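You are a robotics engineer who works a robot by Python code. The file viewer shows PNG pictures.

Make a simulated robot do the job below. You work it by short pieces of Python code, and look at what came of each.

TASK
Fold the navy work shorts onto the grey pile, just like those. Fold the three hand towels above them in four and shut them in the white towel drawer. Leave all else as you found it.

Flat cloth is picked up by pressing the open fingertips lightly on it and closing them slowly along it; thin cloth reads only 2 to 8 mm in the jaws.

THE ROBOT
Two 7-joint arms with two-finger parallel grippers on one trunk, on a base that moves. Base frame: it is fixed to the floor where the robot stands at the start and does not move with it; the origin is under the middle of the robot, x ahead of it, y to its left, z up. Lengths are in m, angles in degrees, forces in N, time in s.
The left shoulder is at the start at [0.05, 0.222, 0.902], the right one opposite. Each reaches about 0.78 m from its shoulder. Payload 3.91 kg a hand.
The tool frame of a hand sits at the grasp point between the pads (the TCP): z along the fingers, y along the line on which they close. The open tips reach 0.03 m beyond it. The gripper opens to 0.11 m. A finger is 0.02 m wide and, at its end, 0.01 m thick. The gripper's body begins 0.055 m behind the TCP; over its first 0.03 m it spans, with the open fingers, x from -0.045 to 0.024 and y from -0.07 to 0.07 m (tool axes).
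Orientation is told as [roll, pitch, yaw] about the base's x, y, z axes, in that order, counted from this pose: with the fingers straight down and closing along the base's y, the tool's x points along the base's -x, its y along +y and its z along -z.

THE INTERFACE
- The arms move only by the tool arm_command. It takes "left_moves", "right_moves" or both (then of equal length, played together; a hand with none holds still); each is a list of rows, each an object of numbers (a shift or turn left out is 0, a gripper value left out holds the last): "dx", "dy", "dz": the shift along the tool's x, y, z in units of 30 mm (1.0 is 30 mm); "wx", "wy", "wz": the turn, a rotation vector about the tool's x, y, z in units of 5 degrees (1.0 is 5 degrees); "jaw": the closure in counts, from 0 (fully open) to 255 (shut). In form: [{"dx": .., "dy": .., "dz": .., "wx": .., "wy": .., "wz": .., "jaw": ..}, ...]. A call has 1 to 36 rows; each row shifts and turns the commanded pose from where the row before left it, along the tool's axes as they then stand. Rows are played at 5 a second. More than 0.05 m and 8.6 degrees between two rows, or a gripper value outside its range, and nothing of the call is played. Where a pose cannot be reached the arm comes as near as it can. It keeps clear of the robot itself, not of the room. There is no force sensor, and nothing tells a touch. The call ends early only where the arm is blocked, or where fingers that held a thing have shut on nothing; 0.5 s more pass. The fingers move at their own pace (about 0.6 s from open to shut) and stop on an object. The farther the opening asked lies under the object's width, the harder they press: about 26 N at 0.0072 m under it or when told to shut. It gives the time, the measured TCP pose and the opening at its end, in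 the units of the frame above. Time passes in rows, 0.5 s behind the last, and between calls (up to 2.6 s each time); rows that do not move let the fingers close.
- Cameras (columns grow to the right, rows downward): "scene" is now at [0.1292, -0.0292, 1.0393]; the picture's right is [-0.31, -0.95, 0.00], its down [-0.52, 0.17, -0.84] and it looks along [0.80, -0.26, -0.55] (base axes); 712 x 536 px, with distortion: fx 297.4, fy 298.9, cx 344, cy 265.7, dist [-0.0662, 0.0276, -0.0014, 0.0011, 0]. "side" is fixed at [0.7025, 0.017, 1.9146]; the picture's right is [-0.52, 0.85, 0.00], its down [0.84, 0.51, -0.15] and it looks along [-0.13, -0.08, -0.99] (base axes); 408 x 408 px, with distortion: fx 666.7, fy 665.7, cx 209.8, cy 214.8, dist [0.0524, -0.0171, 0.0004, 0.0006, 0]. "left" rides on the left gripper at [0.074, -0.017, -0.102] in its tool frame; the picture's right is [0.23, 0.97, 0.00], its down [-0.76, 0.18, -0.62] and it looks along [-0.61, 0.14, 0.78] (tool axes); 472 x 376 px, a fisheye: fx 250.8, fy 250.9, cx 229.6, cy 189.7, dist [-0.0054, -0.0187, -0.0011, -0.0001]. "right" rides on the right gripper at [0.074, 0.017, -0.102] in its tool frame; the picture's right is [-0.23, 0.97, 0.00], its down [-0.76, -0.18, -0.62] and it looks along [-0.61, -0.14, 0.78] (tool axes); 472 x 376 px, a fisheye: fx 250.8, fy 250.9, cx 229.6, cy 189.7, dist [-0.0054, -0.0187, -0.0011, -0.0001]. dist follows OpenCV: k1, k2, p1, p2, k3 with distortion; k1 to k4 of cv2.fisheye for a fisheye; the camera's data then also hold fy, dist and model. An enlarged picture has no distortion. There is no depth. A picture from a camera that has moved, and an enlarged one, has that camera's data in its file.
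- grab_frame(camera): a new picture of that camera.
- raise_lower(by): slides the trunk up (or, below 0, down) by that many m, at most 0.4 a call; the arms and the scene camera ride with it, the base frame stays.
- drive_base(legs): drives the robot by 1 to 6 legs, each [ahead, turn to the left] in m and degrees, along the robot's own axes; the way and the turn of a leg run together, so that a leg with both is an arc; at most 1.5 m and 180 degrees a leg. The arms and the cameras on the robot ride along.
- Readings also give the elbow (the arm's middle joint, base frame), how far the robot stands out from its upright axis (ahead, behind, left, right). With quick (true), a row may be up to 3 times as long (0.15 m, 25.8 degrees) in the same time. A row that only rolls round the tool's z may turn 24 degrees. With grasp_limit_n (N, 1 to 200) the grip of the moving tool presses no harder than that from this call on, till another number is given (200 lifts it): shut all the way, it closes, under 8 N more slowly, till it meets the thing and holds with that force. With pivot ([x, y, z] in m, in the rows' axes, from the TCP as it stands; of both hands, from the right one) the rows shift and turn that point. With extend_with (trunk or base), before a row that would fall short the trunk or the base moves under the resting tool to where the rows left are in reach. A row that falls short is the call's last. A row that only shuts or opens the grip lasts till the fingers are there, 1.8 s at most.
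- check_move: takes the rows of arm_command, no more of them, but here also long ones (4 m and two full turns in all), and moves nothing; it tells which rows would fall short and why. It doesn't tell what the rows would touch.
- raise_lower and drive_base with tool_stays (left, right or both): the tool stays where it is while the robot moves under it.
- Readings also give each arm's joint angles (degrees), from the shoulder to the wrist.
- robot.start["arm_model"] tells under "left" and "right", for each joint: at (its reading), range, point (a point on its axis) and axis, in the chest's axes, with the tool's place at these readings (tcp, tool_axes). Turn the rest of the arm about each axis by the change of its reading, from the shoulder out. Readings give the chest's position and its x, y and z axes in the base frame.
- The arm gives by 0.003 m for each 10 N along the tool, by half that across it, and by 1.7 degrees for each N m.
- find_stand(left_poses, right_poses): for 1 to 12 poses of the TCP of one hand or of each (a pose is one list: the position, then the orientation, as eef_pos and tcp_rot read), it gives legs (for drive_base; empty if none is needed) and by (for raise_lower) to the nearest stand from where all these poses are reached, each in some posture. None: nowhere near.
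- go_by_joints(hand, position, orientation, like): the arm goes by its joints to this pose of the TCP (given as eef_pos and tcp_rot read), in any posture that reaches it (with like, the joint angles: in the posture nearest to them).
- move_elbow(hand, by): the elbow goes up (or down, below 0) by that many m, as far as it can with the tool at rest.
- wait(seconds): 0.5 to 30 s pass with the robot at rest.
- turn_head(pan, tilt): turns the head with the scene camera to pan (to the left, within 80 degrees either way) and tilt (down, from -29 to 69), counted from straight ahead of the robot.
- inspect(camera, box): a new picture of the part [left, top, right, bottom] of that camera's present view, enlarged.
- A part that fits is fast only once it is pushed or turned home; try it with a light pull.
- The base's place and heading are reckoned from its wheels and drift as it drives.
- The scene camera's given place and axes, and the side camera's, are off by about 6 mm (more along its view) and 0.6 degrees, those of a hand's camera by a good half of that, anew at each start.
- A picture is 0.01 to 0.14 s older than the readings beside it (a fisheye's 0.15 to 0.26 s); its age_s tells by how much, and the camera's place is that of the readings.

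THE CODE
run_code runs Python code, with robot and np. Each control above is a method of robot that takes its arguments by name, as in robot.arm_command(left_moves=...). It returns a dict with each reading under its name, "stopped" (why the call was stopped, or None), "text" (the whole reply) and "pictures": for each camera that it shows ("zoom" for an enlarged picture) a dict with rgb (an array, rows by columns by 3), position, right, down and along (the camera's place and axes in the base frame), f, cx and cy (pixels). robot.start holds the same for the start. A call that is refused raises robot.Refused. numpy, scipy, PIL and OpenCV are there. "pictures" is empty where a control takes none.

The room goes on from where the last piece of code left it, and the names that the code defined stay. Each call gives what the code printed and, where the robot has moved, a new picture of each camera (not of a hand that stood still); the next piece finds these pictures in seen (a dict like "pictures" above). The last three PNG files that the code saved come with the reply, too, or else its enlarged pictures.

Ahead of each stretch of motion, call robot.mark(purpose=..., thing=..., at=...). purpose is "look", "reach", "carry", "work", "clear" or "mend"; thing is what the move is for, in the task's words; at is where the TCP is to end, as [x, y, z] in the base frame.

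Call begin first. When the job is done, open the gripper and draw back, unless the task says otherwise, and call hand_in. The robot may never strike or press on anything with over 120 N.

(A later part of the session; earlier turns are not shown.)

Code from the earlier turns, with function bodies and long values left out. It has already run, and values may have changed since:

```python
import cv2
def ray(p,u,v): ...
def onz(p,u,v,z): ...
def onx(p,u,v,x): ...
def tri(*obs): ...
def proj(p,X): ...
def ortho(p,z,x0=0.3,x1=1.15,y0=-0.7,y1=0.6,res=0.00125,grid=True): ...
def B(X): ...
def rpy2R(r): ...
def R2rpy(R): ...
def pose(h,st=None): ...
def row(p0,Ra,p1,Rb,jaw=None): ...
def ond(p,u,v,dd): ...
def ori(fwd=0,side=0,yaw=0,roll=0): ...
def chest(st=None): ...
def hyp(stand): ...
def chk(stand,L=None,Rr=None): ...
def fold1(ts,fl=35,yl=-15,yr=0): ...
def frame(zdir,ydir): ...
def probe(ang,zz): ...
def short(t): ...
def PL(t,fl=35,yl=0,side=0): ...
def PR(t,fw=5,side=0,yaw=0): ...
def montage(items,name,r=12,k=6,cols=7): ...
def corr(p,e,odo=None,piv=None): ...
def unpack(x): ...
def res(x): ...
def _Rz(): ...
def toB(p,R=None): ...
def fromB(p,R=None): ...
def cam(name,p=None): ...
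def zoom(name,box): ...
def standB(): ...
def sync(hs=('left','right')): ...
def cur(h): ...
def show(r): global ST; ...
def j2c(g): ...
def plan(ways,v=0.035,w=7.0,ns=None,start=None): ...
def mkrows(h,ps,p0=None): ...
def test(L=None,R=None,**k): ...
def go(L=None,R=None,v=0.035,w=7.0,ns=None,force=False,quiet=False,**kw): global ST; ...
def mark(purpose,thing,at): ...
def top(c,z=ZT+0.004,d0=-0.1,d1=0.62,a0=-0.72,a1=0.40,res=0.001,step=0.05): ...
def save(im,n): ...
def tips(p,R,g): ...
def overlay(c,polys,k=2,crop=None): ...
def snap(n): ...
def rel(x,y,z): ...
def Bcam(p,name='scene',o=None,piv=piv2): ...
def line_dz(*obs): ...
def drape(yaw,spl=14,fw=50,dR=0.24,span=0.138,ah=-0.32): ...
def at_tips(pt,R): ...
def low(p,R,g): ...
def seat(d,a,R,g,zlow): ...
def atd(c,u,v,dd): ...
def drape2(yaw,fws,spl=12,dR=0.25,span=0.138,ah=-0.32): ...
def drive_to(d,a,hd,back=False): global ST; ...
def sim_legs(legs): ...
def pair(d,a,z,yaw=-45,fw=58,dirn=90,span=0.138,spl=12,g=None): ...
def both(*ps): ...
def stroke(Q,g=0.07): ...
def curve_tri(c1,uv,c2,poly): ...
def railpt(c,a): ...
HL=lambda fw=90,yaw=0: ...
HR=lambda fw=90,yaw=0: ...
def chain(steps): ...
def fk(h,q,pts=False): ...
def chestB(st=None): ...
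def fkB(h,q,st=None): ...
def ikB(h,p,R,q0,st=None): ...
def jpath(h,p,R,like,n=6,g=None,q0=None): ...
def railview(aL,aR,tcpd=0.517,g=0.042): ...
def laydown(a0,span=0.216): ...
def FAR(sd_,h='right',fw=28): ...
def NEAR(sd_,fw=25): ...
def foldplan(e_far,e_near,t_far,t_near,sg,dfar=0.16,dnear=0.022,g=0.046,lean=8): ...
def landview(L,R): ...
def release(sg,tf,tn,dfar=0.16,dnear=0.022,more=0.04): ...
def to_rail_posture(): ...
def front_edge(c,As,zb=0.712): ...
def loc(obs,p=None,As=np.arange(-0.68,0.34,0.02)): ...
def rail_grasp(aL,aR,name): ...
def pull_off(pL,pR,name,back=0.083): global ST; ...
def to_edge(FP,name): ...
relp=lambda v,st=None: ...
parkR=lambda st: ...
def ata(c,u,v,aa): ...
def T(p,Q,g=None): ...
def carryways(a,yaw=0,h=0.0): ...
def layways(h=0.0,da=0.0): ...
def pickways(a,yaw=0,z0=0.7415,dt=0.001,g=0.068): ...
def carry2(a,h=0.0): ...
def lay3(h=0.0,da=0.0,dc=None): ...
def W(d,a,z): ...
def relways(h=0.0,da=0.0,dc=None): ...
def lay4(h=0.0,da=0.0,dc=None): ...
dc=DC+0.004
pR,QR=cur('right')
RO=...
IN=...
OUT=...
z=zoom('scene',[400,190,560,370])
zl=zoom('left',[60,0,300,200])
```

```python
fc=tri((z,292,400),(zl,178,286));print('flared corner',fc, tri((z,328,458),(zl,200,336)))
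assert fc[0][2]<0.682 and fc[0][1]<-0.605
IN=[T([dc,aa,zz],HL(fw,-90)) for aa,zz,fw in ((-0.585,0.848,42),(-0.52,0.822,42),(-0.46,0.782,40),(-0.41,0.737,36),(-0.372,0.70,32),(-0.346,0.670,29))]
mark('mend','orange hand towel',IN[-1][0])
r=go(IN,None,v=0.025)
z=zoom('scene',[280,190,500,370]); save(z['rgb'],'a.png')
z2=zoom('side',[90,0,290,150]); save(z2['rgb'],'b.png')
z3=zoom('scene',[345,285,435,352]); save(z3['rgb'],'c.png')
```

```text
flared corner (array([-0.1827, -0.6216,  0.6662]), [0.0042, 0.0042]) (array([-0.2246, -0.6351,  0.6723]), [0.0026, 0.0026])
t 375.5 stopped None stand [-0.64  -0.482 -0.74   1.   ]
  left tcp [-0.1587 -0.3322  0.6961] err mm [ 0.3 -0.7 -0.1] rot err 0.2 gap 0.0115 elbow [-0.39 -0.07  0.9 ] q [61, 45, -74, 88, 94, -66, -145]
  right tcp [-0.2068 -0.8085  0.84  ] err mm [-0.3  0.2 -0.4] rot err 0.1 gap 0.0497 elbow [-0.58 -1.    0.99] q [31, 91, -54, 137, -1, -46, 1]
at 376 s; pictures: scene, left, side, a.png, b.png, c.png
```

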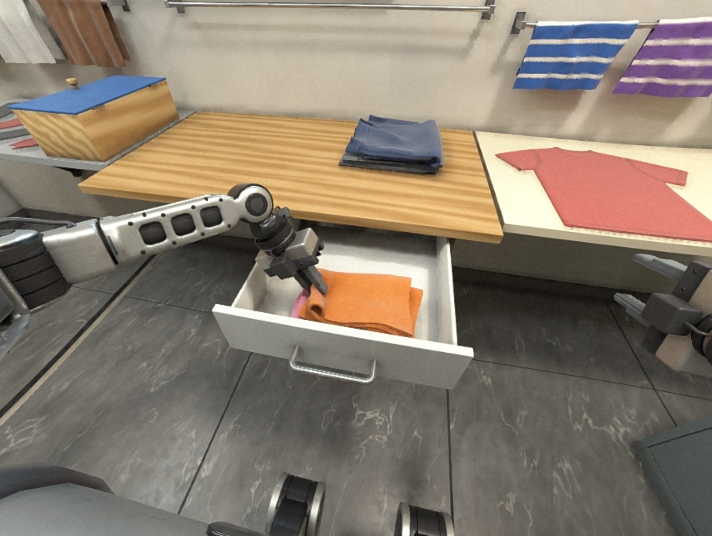

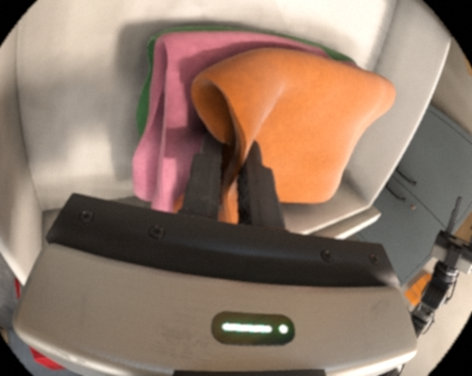

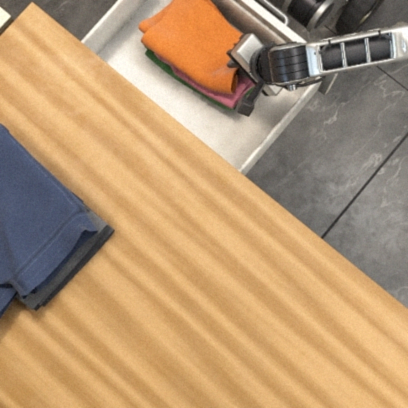

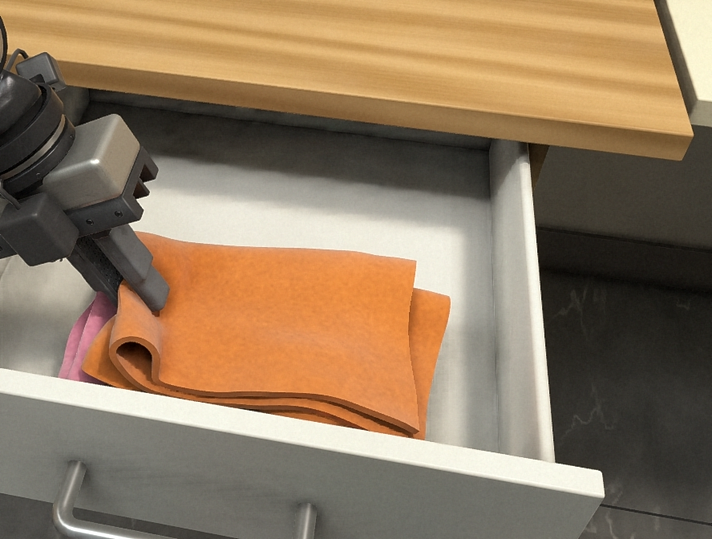

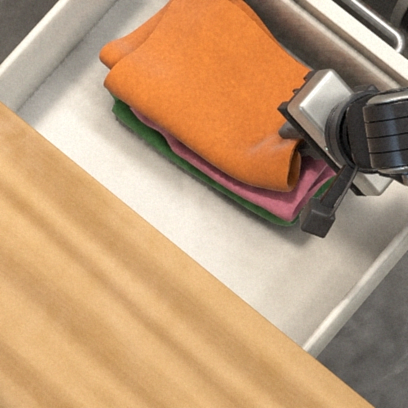

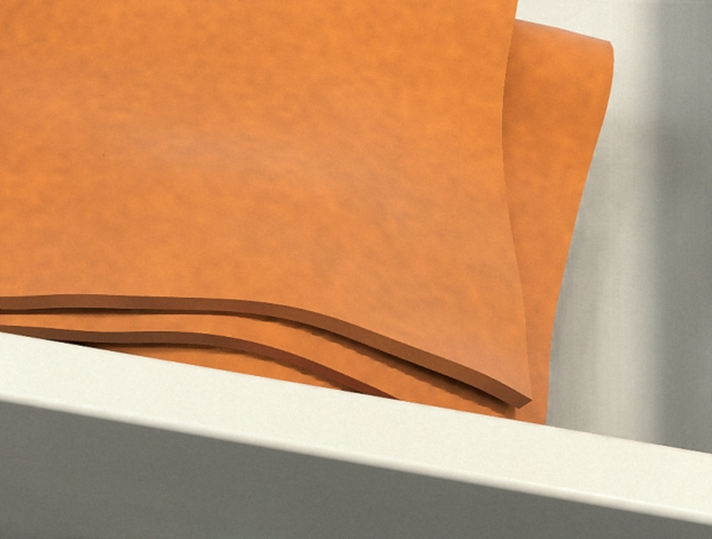

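```python
z2=zoom('side',[130,10,215,95]); save(z2['rgb'],'a.png')
zl=zoom('left',[230,0,410,140]); save(zl['rgb'],'b.png')
zr=zoom('right',[200,60,440,260]); save(zr['rgb'],'c.png')
```

```text
at 376 s; pictures: a.png, b.png, c.png
```

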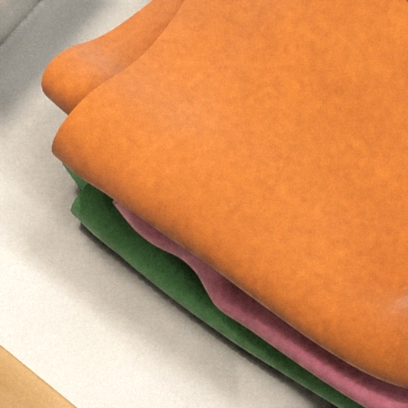

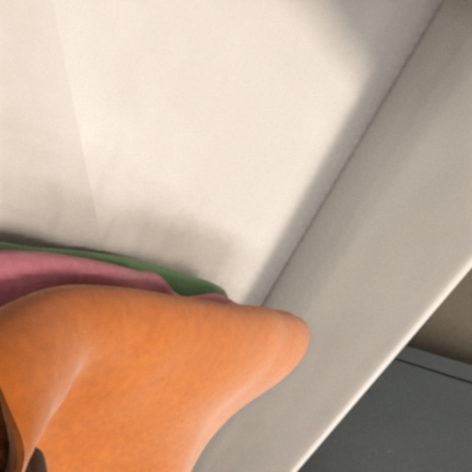

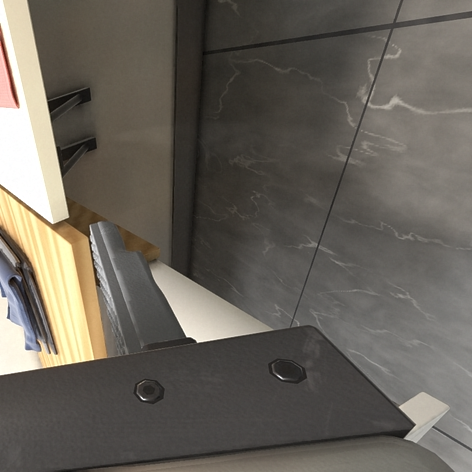

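```python
zS=zoom('scene',[305,255,435,352]); save(zS['rgb'],'a.png')
zD=zoom('side',[130,0,260,110]); save(zD['rgb'],'b.png')
save(top(zD,z=0.65,d0=-0.27,d1=-0.03,a0=-0.60,a1=-0.27,res=0.0004,step=0.025),'c.png')
```

```text
at 376 s; pictures: a.png, b.png, c.png
```

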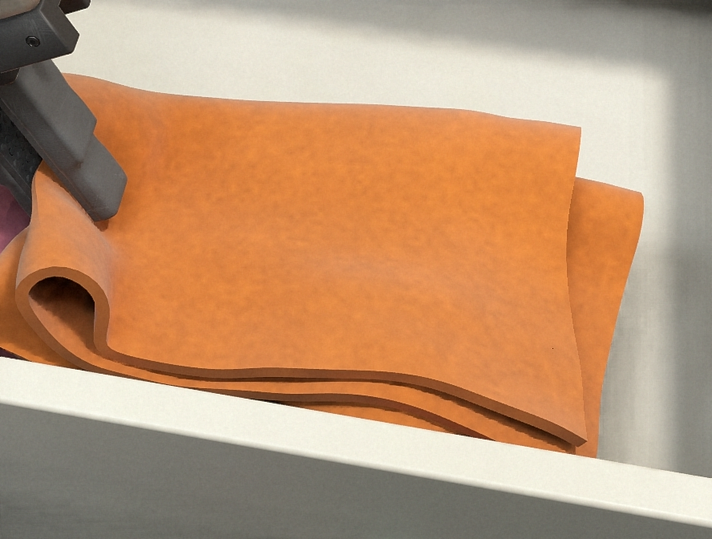

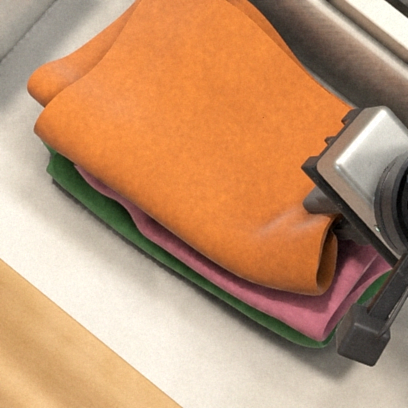

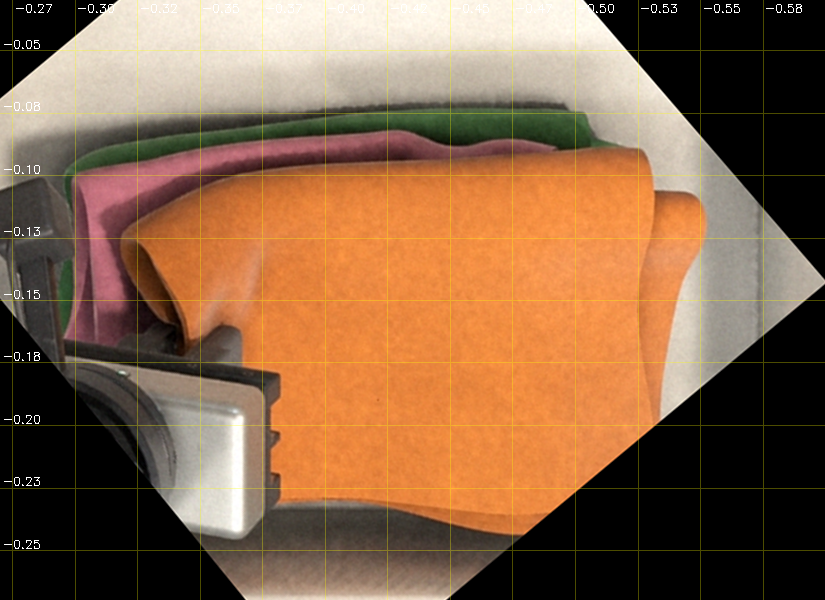

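```python
poly=[(228,0),(250,22),(275,45),(300,66),(325,87),(350,107)]
for uv in [(200,368),(260,369),(320,369),(380,372),(430,379),(480,397)]:
    print(uv,curve_tri(zS,uv,zD,poly))
print('far right corner',tri((zS,580,127),(zD,45,108)), tri((zS,641,193),(zD,32,75)))
```

```text
(200, 368) (array([-0.2226, -0.4031,  0.6717]), 0.0001)
(260, 369) (array([-0.2219, -0.4233,  0.6758]), 0.0001)
(320, 369) (array([-0.2211, -0.443 ,  0.6804]), 0.0002)
(380, 372) (array([-0.2214, -0.4622,  0.6845]), 0.0001)
(430, 379) (array([-0.2224, -0.4775,  0.6862]), 0.0007)
(480, 397) (array([-0.224 , -0.4871,  0.6791]), 0.008)
far right corner (array([-0.0974, -0.5209,  0.6817]), [0.0012, 0.0012]) (array([-0.1126, -0.5462,  0.6673]), [0.001, 0.001])
at 376 s; pictures: none, as the robot has not moved
```

```python
UW=[T([dc,aa,zz],HL(fw,-90)) for aa,zz,fw in ((-0.374,0.718,31),(-0.414,0.778,33),(-0.456,0.835,33),(-0.49,0.89,32),(-0.485,0.945,30))]
print(test(UW,None))
mark('mend','pink hand towel',UW[-1][0])
r=go(UW,None,v=0.028)
z=zoom('scene',[305,255,445,360]); save(z['rgb'],'a.png')
zl=zoom('left',[0,0,260,200]); save(zl['rgb'],'b.png')
z2=zoom('side',[120,0,260,110]); save(z2['rgb'],'c.png')
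```

```text
(12, 'OK')
t 378.7 stopped None stand [-0.64  -0.482 -0.74   1.   ]
  left tcp [-0.1581 -0.47    0.9713] err mm [0.9 0.  0.3] rot err 0.3 gap 0.0115 elbow [-0.31 -0.16  1.01] q [91, 24, -66, 83, 103, -88, -117]
  right tcp [-0.2068 -0.8084  0.84  ] err mm [-0.3  0.3 -0.4] rot err 0.1 gap 0.0497 elbow [-0.58 -1.    0.99] q [31, 91, -54, 137, -1, -46, 1]
at 380 s; pictures: scene, left, side, a.png, b.png, c.png
```

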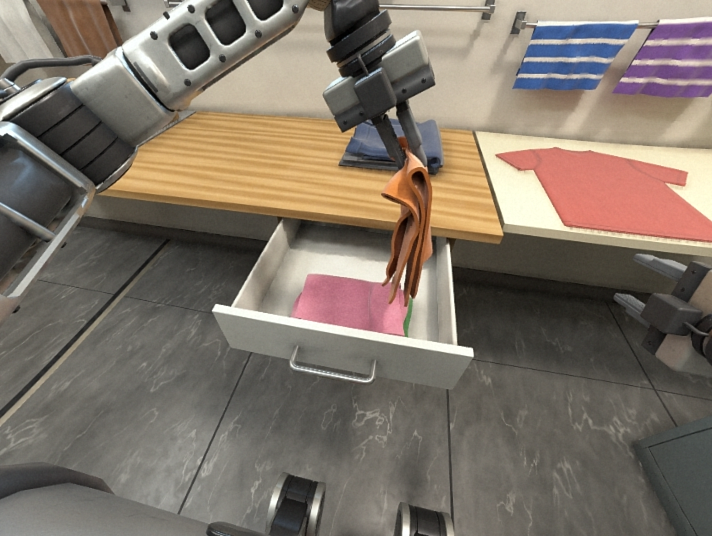

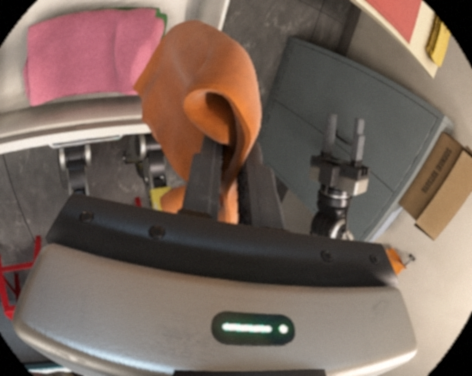

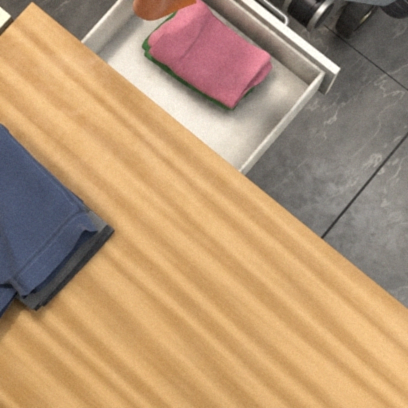

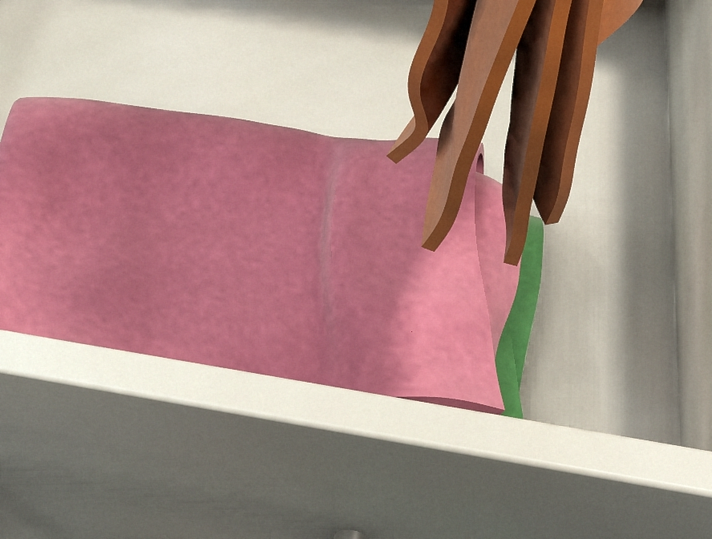

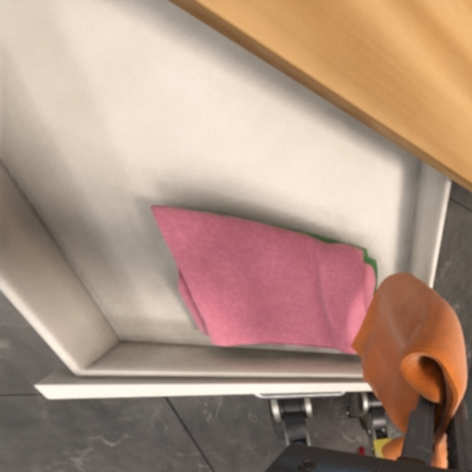

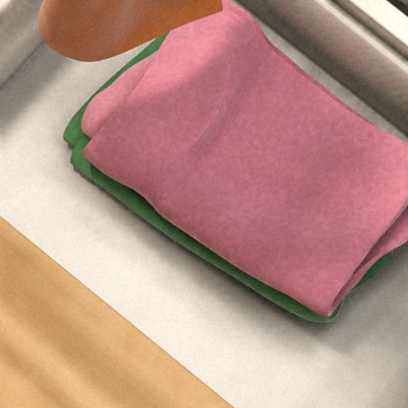

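```python
z=zoom('scene',[350,270,430,345]); save(z['rgb'],'a.png')
zl=zoom('left',[95,0,185,110]); save(zl['rgb'],'b.png')
z2=zoom('side',[135,0,215,72]); save(z2['rgb'],'c.png')
```

```text
at 380 s; pictures: a.png, b.png, c.png
```

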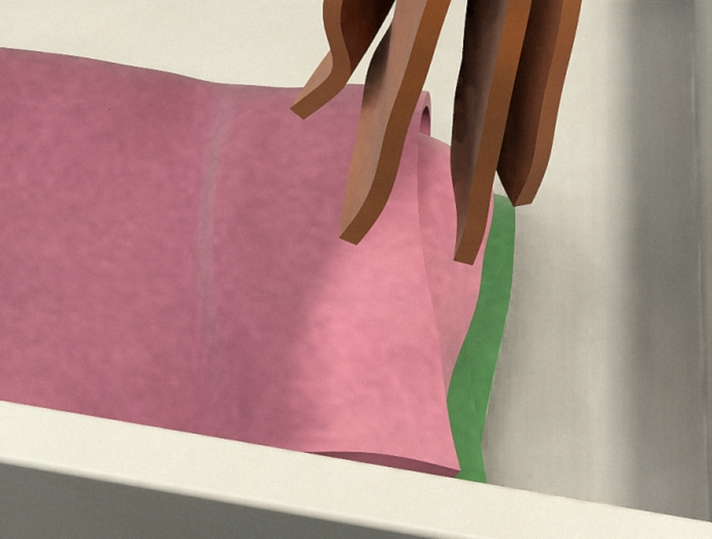

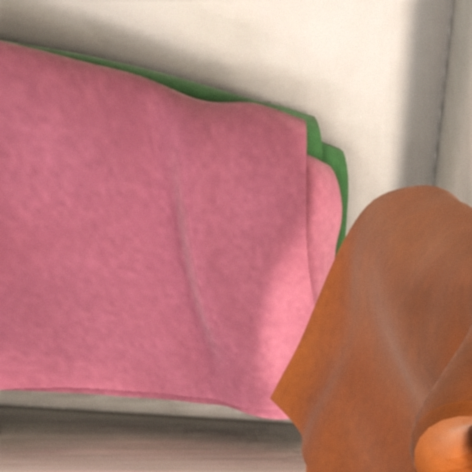

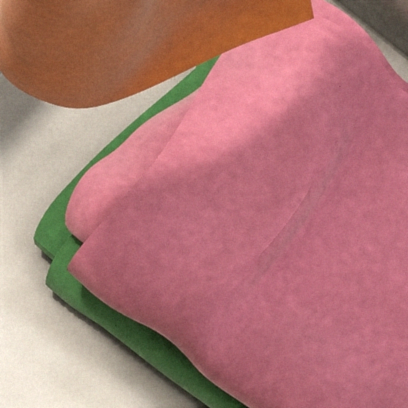

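```python
print('top half far right',tri((z,427,93),(zl,305,121),(z2,69,266)))
poly=[(305,125),(306,200),(308,260),(314,300)]
for uv in [(418,160),(419,230),(430,300)]: print('hem',uv,curve_tri(z,uv,zl,poly))
poly2=[(72,262),(110,215),(150,170),(185,118),(215,65),(222,55)]
for uv in [(419,230),(430,300),(442,370),(448,415)]: print('hem',uv,curve_tri(z,uv,z2,poly2))
polyn=[(150,396),(210,402),(245,410),(270,418),(290,420)]
for uv in [(315,452),(360,452),(400,457),(440,465)]: print('near edge',uv,curve_tri(z,uv,zl,polyn))
print('crease',curve_tri(z,(208,250),zl,[(170,140),(180,220),(190,290),(212,370)]))
print('green far right', tri((z,513,207),(zl,344,153),(z2,36,238)))
print('pink lower', tri((z,452,147),(zl,333,172),(z2,72,220)))
```

```text
top half far right (array([-0.083 , -0.5026,  0.6463]), [0.001, 0.0012, 0.0015])
hem (418, 160) (array([-0.1133, -0.5023,  0.6502]), 0.0)
hem (419, 230) (array([-0.135 , -0.5046,  0.6453]), 0.0)
hem (430, 300) (array([-0.1366, -0.5118,  0.6164]), 0.0)
hem (419, 230) (array([-0.1304, -0.5051,  0.6397]), 0.0)
hem (430, 300) (array([-0.14  , -0.5114,  0.6208]), 0.0)
hem (442, 370) (array([-0.1499, -0.5181,  0.6017]), 0.0)
hem (448, 415) (array([-0.1614, -0.5212,  0.5963]), 0.0)
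near edge (315, 452) (array([-0.2246, -0.4821,  0.6622]), 0.0001)
near edge (360, 452) (array([-0.2241, -0.4916,  0.6642]), 0.0015)
near edge (400, 457) (array([-0.2241, -0.4967,  0.6632]), 0.0063)
near edge (440, 465) (array([-0.2245, -0.5019,  0.6617]), 0.0111)
crease (array([-0.1258, -0.4455,  0.6096]), 0.0)
green far right (array([-0.0919, -0.5333,  0.6104]), [0.0019, 0.0017, 0.0025])
pink lower (array([-0.0996, -0.5146,  0.6437]), [0.0024, 0.0032, 0.0008])
at 380 s; pictures: none, as the robot has not moved
```

```python
LA=[T([dc,-0.43,0.945],HL(33,-90)),T([dc,-0.36,0.945],HL(36,-90))]
for fw,yw in ((20,90),(25,80),(30,75),(30,90),(35,90),(25,60)):
    Q=ori(fw,0,yw,0)
    RA=[T([-0.17,-0.72,0.79],ori(45,0,yw*0.5,-45),0.05),T([-0.165,-0.585,0.735],Q,0.05)]
    ex=[T([-0.165,-0.49,0.675],Q,0.05),T([-0.165,-0.49,0.63],Q,0.05),T([-0.165,-0.53,0.63],Q,0.05)]
    print(fw,yw,Q[:,0].round(2),test(LA,RA),test(LA+[LA[-1]]*3,RA+ex))
print(robot.start['arm_model']['right'] if False else [ (j.get('range')) for j in robot.start['arm_model']['right']['joints']] if 'joints' in robot.start['arm_model']['right'] else robot.start['arm_model']['right'].keys())
```

```text
20 90 [-0.   -0.94 -0.34] (12, 'OK') (20, 'OK')
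25 80 [-0.16 -0.89 -0.42] (12, 'OK') (20, 'OK')
30 75 [-0.22 -0.84 -0.5 ] (12, 'OK') (20, 'OK')
30 90 [-0.   -0.87 -0.5 ] (12, 'OK') (20, 'OK')
35 90 [-0.   -0.82 -0.57] (12, 'OK') (20, 'OK')
25 60 [-0.45 -0.78 -0.42] (12, 'OK') (20, 'OK')
dict_keys(['at', 'range', 'point', 'axis', 'slides', 'tcp', 'tool_axes'])
at 380 s; pictures: scene, side
```

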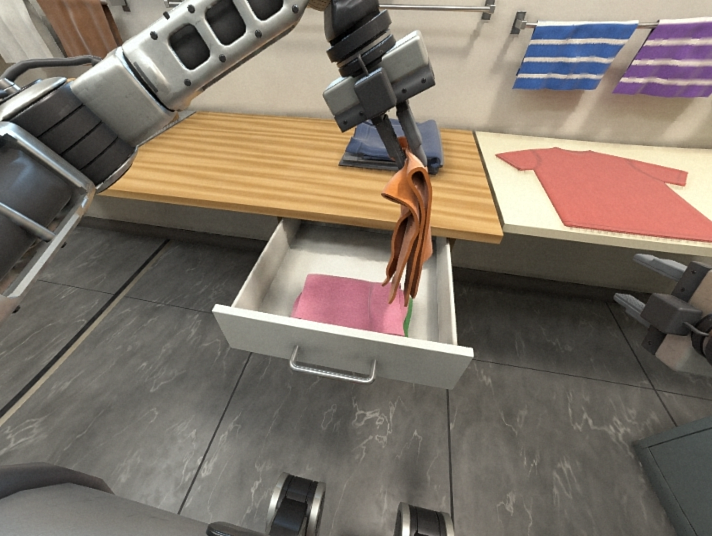

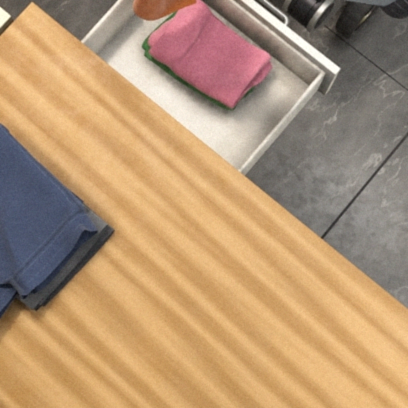

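```python
QS=ori(20,0,90,0)
RA=[T([-0.17,-0.72,0.79],ori(45,0,45,-45),0.06),T([-0.163,-0.575,0.735],QS,0.075)]
mark('mend','pink hand towel',RA[-1][0])
r=go(LA,RA)
zr=zoom('right',[130,20,350,200]); save(zr['rgb'],'a.png')
z=zoom('scene',[330,255,445,350]); save(z['rgb'],'b.png')
```

```text
t 382.6 stopped None stand [-0.64  -0.482 -0.745  1.   ]
  left tcp [-0.1583 -0.342   0.9688] err mm [ 0.7  0.4 -0.5] rot err 0.3 gap 0.0115 elbow [-0.36 -0.07  0.99] q [86, 44, -60, 88, 112, -90, -130]
  right tcp [-0.1636 -0.5848  0.7636] err mm [-0.6  0.5  0.4] rot err 0.3 gap 0.0745 elbow [-0.36 -0.85  0.89] q [63, 33, -63, 92, 80, -86, -39]
at 384 s; pictures: scene, right, left, side, a.png, b.png
```

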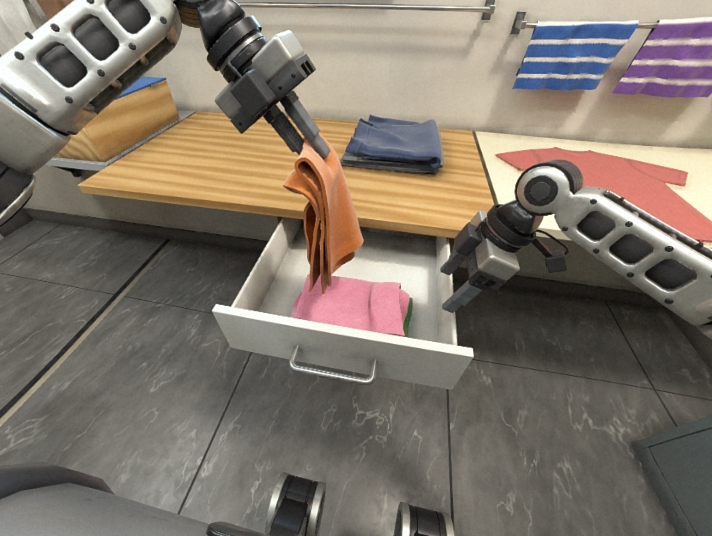

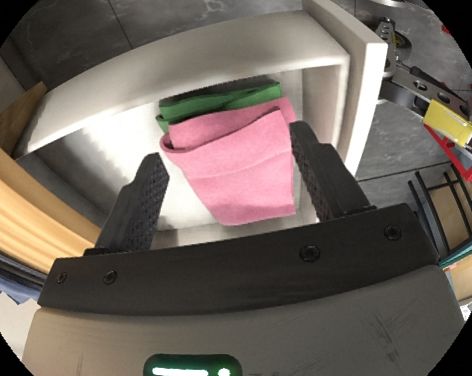

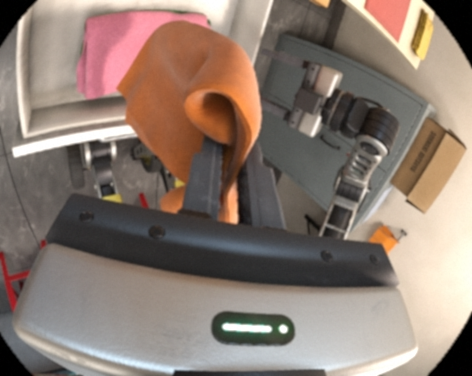

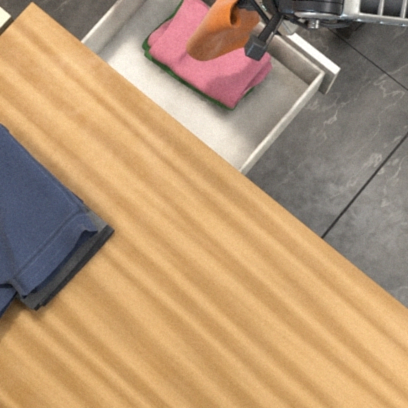

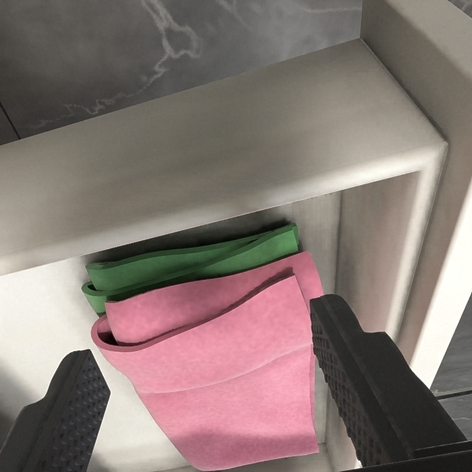

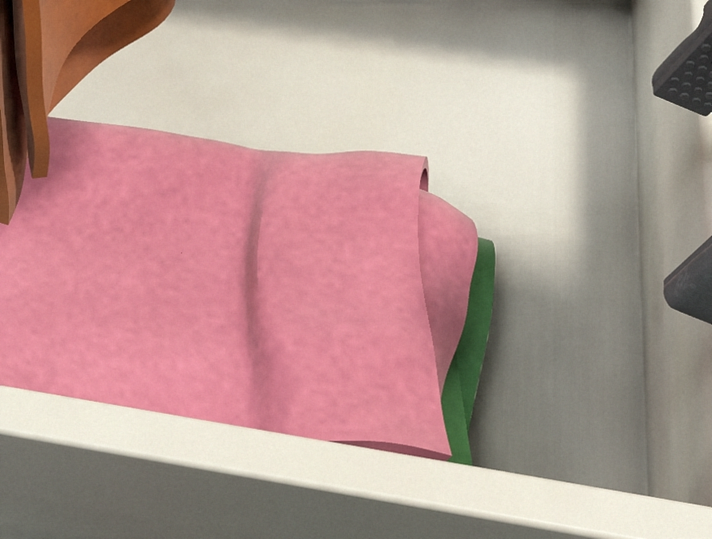

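```python
zr=zoom('right',[150,65,310,170]); save(cv2.resize(zr['rgb'],None,fx=2,fy=2,interpolation=cv2.INTER_CUBIC),'a.png')
zr2=zoom('right',[235,72,305,135]); save(cv2.resize(zr2['rgb'],None,fx=2,fy=2,interpolation=cv2.INTER_CUBIC),'b.png')
zr3=zoom('right',[150,90,220,160]); save(cv2.resize(zr3['rgb'],None,fx=2,fy=2,interpolation=cv2.INTER_CUBIC),'c.png')
```

```text
at 384 s; pictures: a.png, b.png, c.png
```

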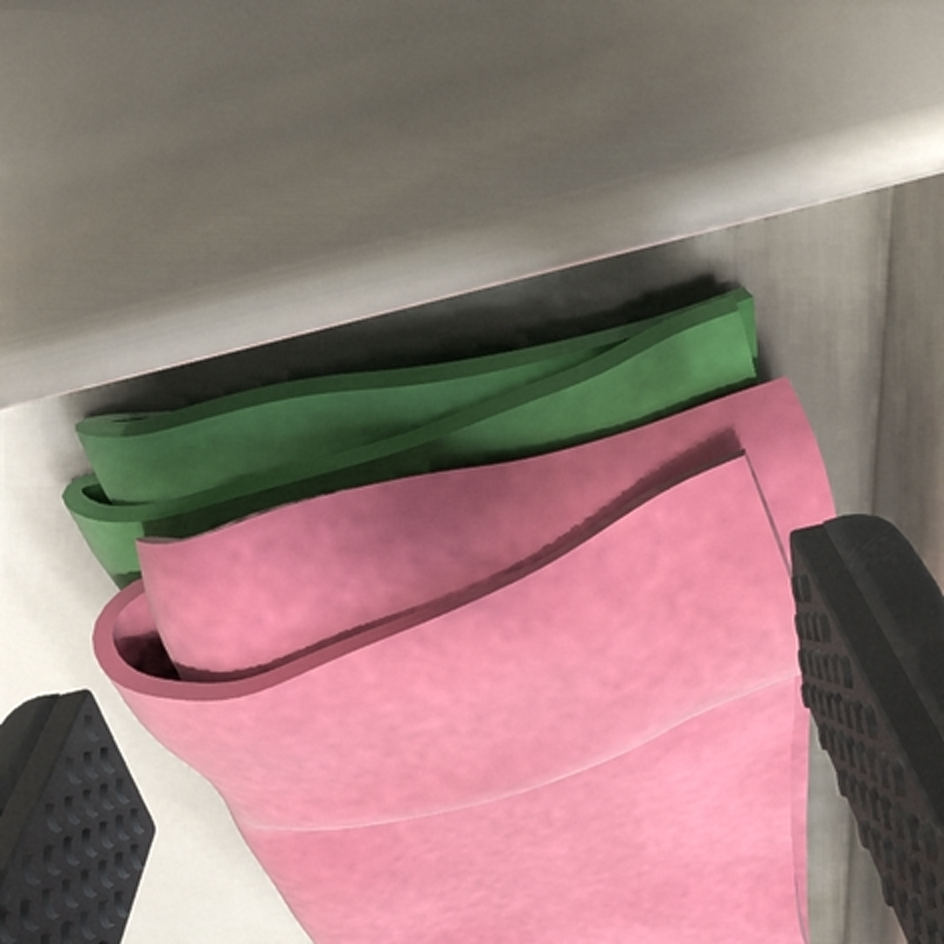

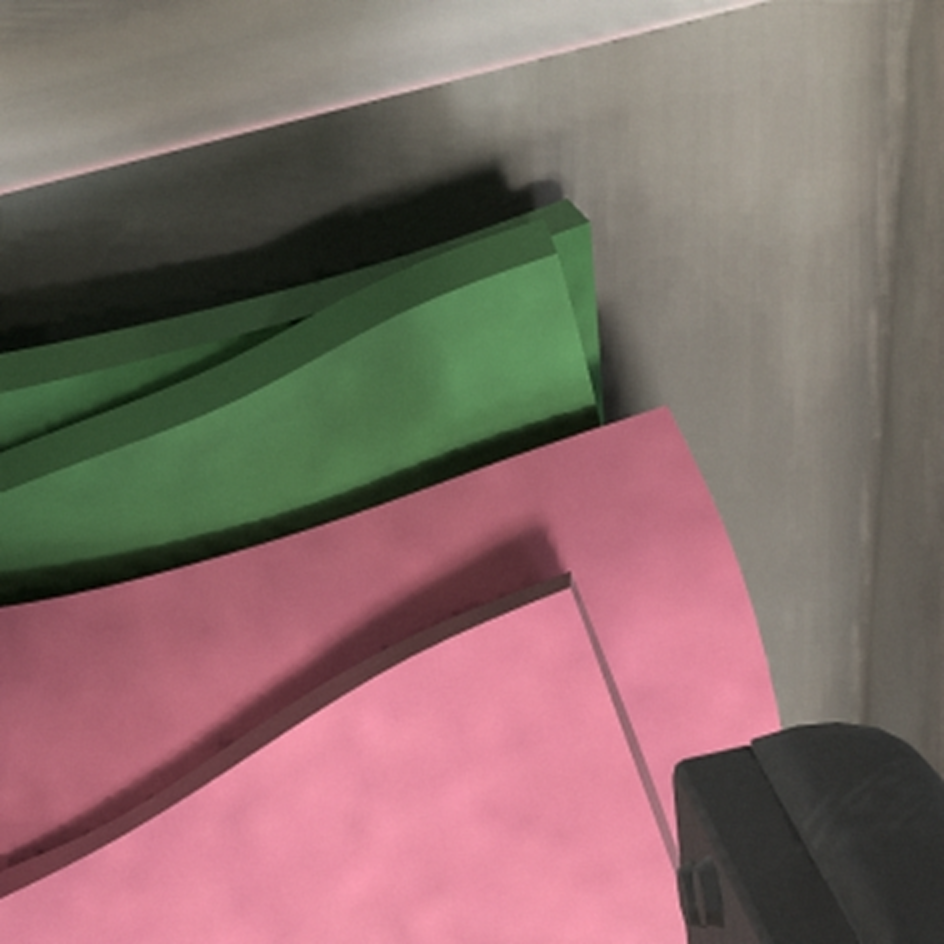

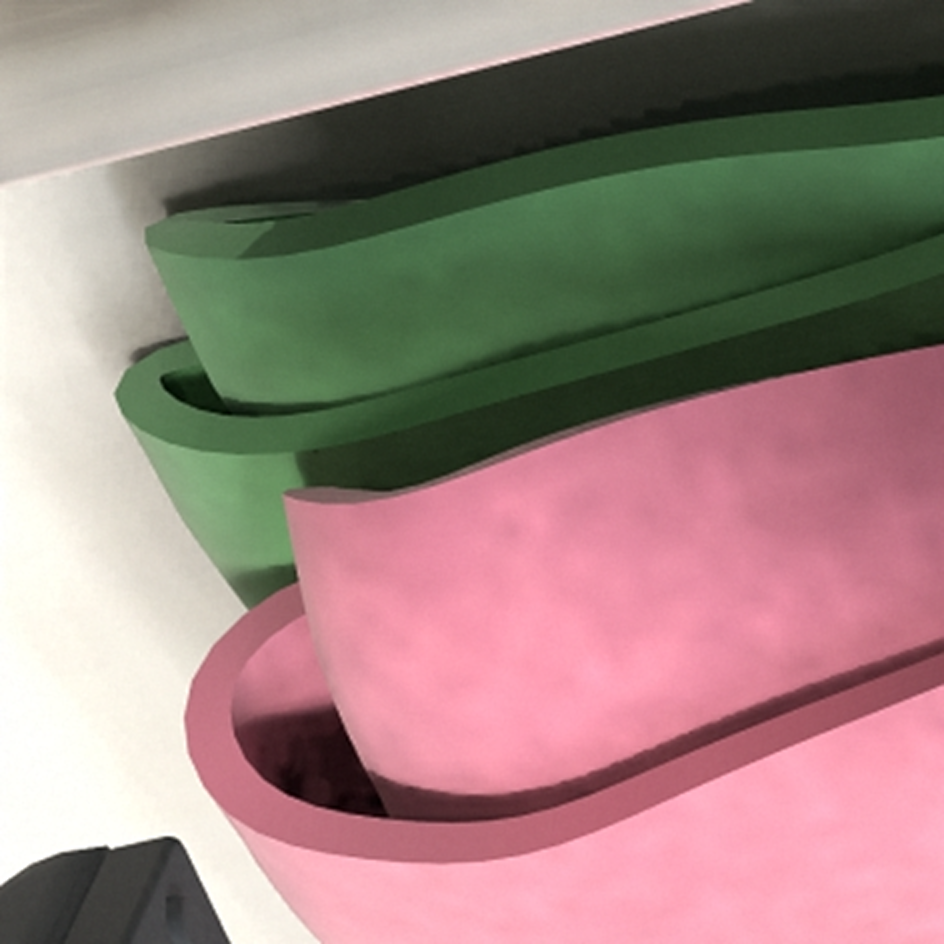

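```python
print('pink A-top near corner',tri((zr2,571/2,588/2),(z,451,455)))
print('pink A-top far loop',tri((zr3,300/2,830/2),(z,420,158)))
print('pink B far',tri((zr3,287/2,493/2),(z,472,222)))
print('green B far',tri((zr3,147/2,235/2),(z,492,241)))
pg=[(556/2,254/2),(470/2,283/2),(380/2,325/2),(200/2,415/2),(0,490/2)]
for uv in [(470,460),(467,435),(463,405)]: print('green A-top hem',curve_tri(z,uv,zr2,pg))
pp=[(571/2,588/2),(470/2,628/2),(370/2,680/2),(200/2,785/2),(0,895/2)]
for uv in [(446,430),(441,400),(437,365)]: print('pink A-top hem',curve_tri(z,uv,zr2,pp))
pb=[(140/2,541/2),(200/2,532/2),(300/2,500/2),(400/2,478/2),(500/2,463/2),(600/2,440/2),(700/2,405/2),(785/2,378/2)]
for uv in [(475,270),(467,320),(455,365),(443,405)]: print('pink B-top hem',curve_tri(z,uv,zr,pb))
pc=[(250/2,828/2),(350/2,822/2),(450/2,803/2),(560/2,770/2),(680/2,718/2),(790/2,678/2)]
for uv in [(258,200),(252,280),(255,350),(265,400)]: print('crease',curve_tri(z,uv,zr,pc))
```

```text
pink A-top near corner (array([-0.2122, -0.5188,  0.6481]), [0.0011, 0.0011])
pink A-top far loop (array([-0.0911, -0.501 ,  0.6546]), [0.0001, 0.0001])
pink B far (array([-0.1003, -0.5229,  0.6365]), [0.0022, 0.0022])
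green B far (array([-0.0909, -0.5337,  0.615 ]), [0.0012, 0.0012])
green A-top hem (array([-0.1999, -0.5283,  0.6267]), 0.0)
green A-top hem (array([-0.1911, -0.5267,  0.628 ]), 0.0001)
green A-top hem (array([-0.1796, -0.5248,  0.6285]), 0.0001)
pink A-top hem (array([-0.2049, -0.5173,  0.6491]), 0.0)
pink A-top hem (array([-0.1944, -0.5149,  0.6504]), 0.0)
pink A-top hem (array([-0.183 , -0.5125,  0.6536]), 0.0001)
pink B-top hem (array([-0.1293, -0.5249,  0.6411]), 0.0001)
pink B-top hem (array([-0.1512, -0.5232,  0.6394]), 0.0)
pink B-top hem (array([-0.1701, -0.5201,  0.6379]), 0.0001)
pink B-top hem (array([-0.1855, -0.5173,  0.6349]), 0.0001)
crease (array([-0.1246, -0.4443,  0.6557]), 0.0001)
crease (array([-0.161 , -0.447 ,  0.6554]), 0.0)
crease (array([-0.1878, -0.4517,  0.6525]), 0.0002)
crease (array([-0.2075, -0.4576,  0.653 ]), 0.0)
at 384 s; pictures: none, as the robot has not moved
```

```python
ds=-0.160
SW=[T([ds,-0.50,0.705],QS,0.07),T([ds,-0.472,0.674],QS,0.07),T([ds,-0.480,0.654],QS,0.07),T([ds,-0.492,0.645],QS,0.07),T([ds,-0.511,0.644],QS,0.07),T([ds,-0.520,0.668],QS,0.07),T([ds,-0.56,0.73],QS,0.07)]
mark('mend','pink hand towel',SW[4][0])
r=go(None,SW,ns=[3,2,2,2,3,2,3])
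zr=zoom('right',[130,50,330,190]); save(cv2.resize(zr['rgb'],None,fx=2,fy=2,interpolation=cv2.INTER_CUBIC),'a.png')
z=zoom('scene',[330,255,445,350]); save(z['rgb'],'b.png')
```

```text
t 387.9 stopped None stand [-0.64  -0.482 -0.74   1.   ]
  left tcp [-0.1583 -0.3422  0.9689] err mm [ 0.7  0.2 -0.4] rot err 0.2 gap 0.0115 elbow [-0.36 -0.07  0.99] q [86, 44, -60, 88, 112, -90, -130]
  right tcp [-0.1601 -0.5703  0.7587] err mm [-0.1 -0.   0.5] rot err 0.2 gap 0.0686 elbow [-0.35 -0.84  0.89] q [64, 31, -64, 90, 80, -85, -38]
at 388 s; pictures: scene, right, side, a.png, b.png
```

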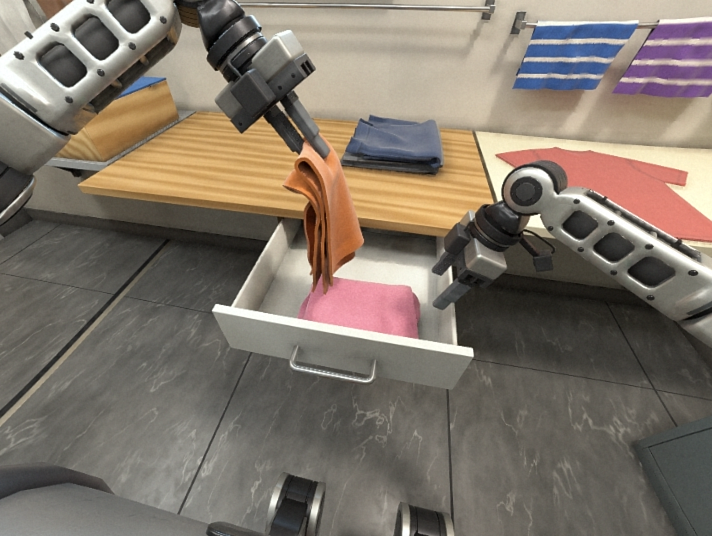

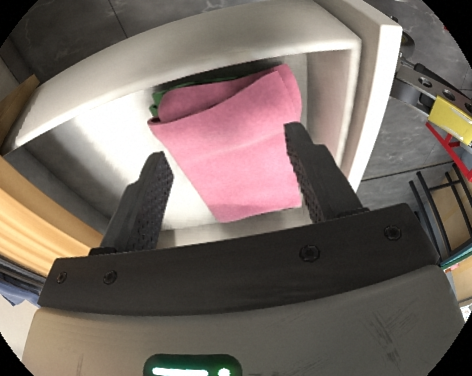

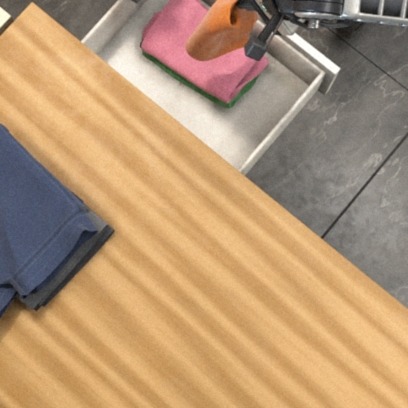

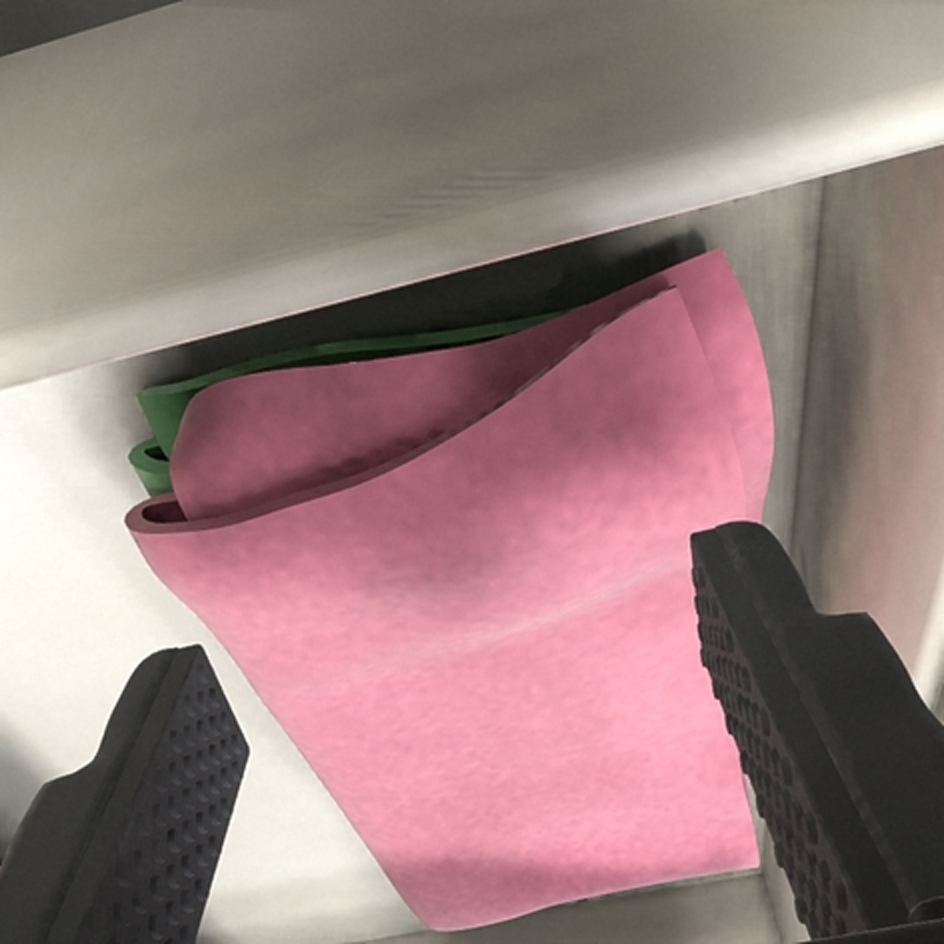

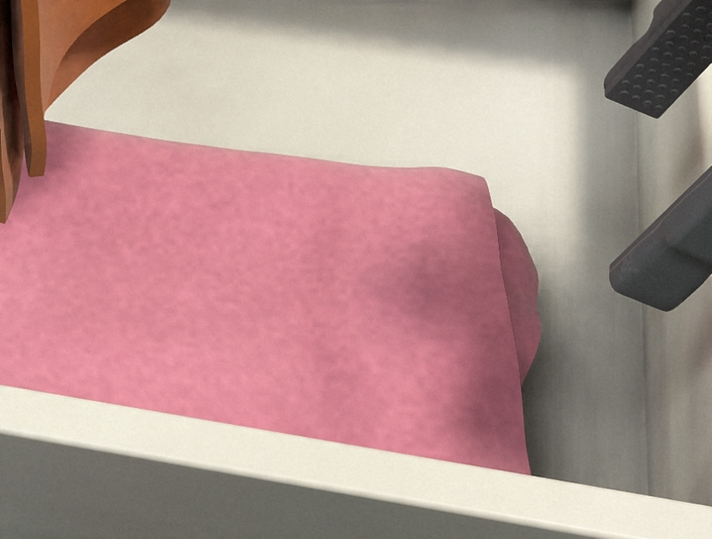

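```python
print('pink near corner',curve_tri(z,(528,470),zr,[(678/2,288/2),(640/2,305/2),(580/2,345/2),(500/2,405/2)]))
print('pink far loop',tri((z,487,179),(zr,190/2,531/2)))
print('B hem',curve_tri(z,(540,300),zr,[(230/2,378/2),(350/2,363/2),(470/2,345/2),(560/2,315/2)]))
dc=-0.160
OUT=[T([dc,-0.40,0.945],HL(37,-90)),T([dc,-0.52,0.943],HL(39,-90)),T([dc,-0.612,0.936],HL(41,-90)),T([dc,-0.644,0.912],HL(42,-90)),T([dc,-0.645,0.862],HL(42,-90))]
RO=[T([-0.17,-0.64,0.765],QS,0.07),T([-0.19,-0.76,0.785],ori(24,0,85,0),0.07),T([-0.21,-0.82,0.79],ori(28,0,80,0),0.07)]
RO=RO+[RO[-1]]*2
print(test(OUT,RO,ns=[3,4,3,2,3]))
mark('mend','orange hand towel',OUT[-1][0])
r=go(OUT,RO,ns=[3,4,3,2,3])
z=zoom('scene',[400,190,560,370]); save(z['rgb'],'a.png')
zl=zoom('left',[60,0,300,200]); save(zl['rgb'],'b.png')
z2=zoom('side',[120,0,290,130]); save(z2['rgb'],'c.png')
```

```text
pink near corner (array([-0.2088, -0.5454,  0.6398]), 0.0001)
pink far loop (array([-0.0978, -0.5264,  0.6537]), [0.0013, 0.0013])
B hem (array([-0.1373, -0.5485,  0.6393]), 0.0)
(15, 'OK')
t 391.3 stopped None stand [-0.64  -0.482 -0.74   1.   ]
  left tcp [-0.1589 -0.6256  0.8845] err mm [ 1.1 -0.7  0.2] rot err 0.2 gap 0.0115 elbow [-0.29 -0.25  0.96] q [81, 6, -72, 75, 94, -65, -116]
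  right tcp [-0.2123 -0.8337  0.8171] err mm [0.2 0.2 0.6] rot err 0.3 gap 0.0686 elbow [-0.51 -0.99  0.95] q [54, 73, -48, 95, 105, -85, -62]
at 393 s; pictures: scene, right, left, side, a.png, b.png, c.png
```

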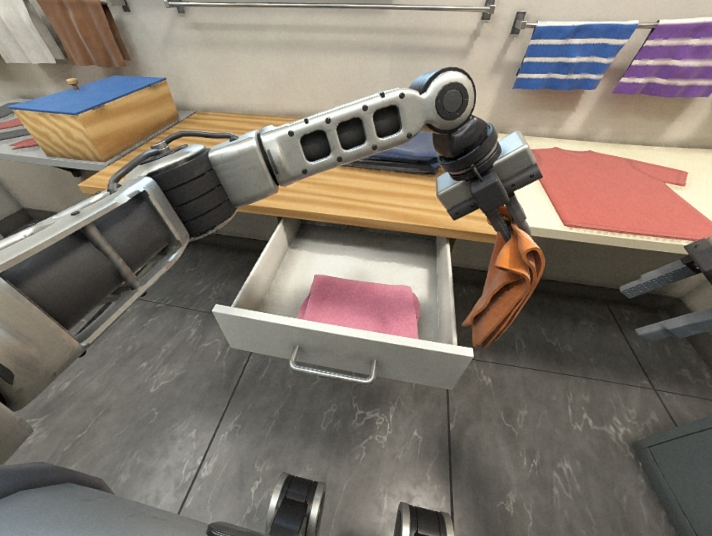

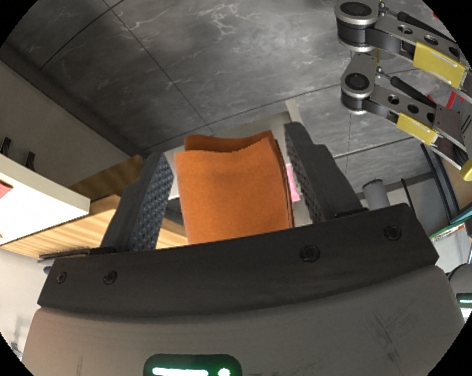

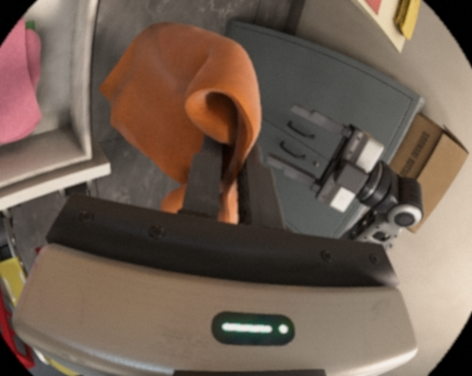

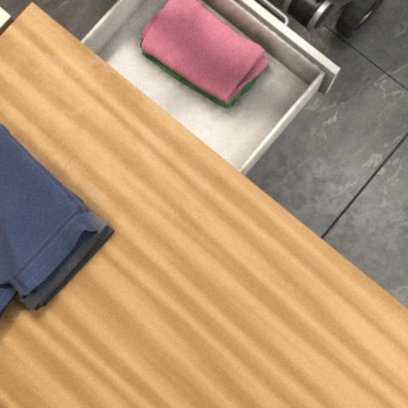

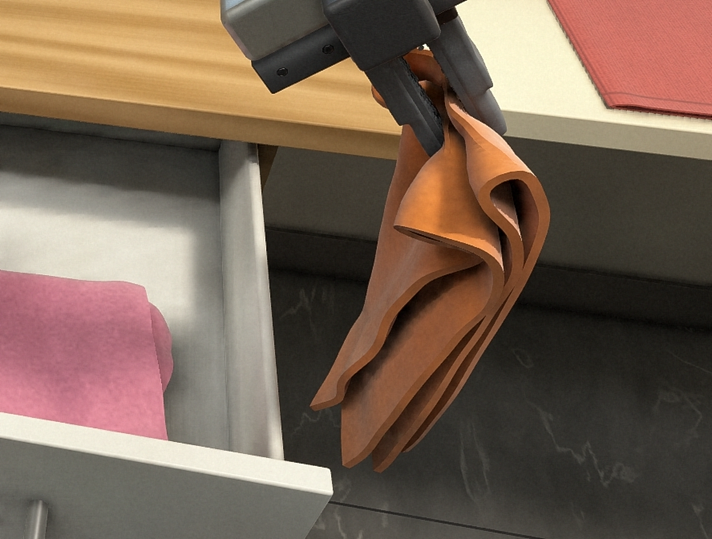

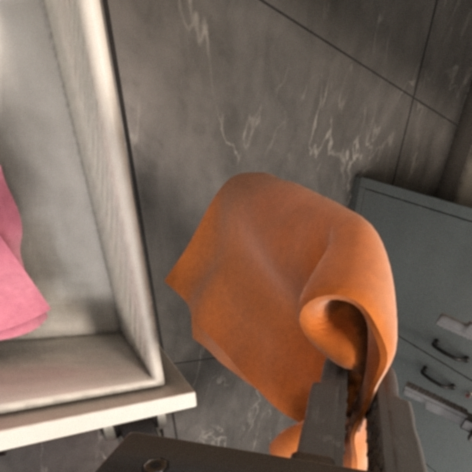

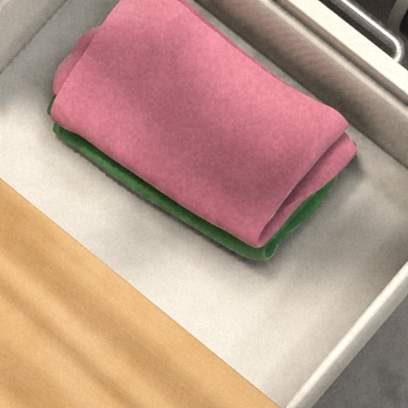

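```python
IN=[T([dc,aa,zz],HL(fw,-90)) for aa,zz,fw in ((-0.585,0.848,42),(-0.515,0.826,42),(-0.458,0.790,40),(-0.422,0.757,37))]
mark('mend','orange hand towel',T([dc,-0.367,0.674],HL(29,-90))[0])
r=go(IN,None,v=0.025)
z=zoom('scene',[335,225,485,360]); save(z['rgb'],'a.png')
zl=zoom('left',[120,0,400,220]); save(zl['rgb'],'b.png')
zr=zoom('right',[150,80,330,250]); save(zr['rgb'],'c.png')
```

```text
t 395.2 stopped None stand [-0.64  -0.482 -0.74   1.001]
  left tcp [-0.1591 -0.4044  0.7808] err mm [ 0.9 -0.4 -0.2] rot err 0.5 gap 0.0115 elbow [-0.36 -0.09  0.91] q [67, 40, -71, 92, 99, -67, -135]
  right tcp [-0.2124 -0.8337  0.817 ] err mm [0.1 0.2 0.5] rot err 0.3 gap 0.0686 elbow [-0.51 -0.99  0.95] q [53, 73, -48, 95, 105, -85, -62]
at 396 s; pictures: scene, left, side, a.png, b.png, c.png
```

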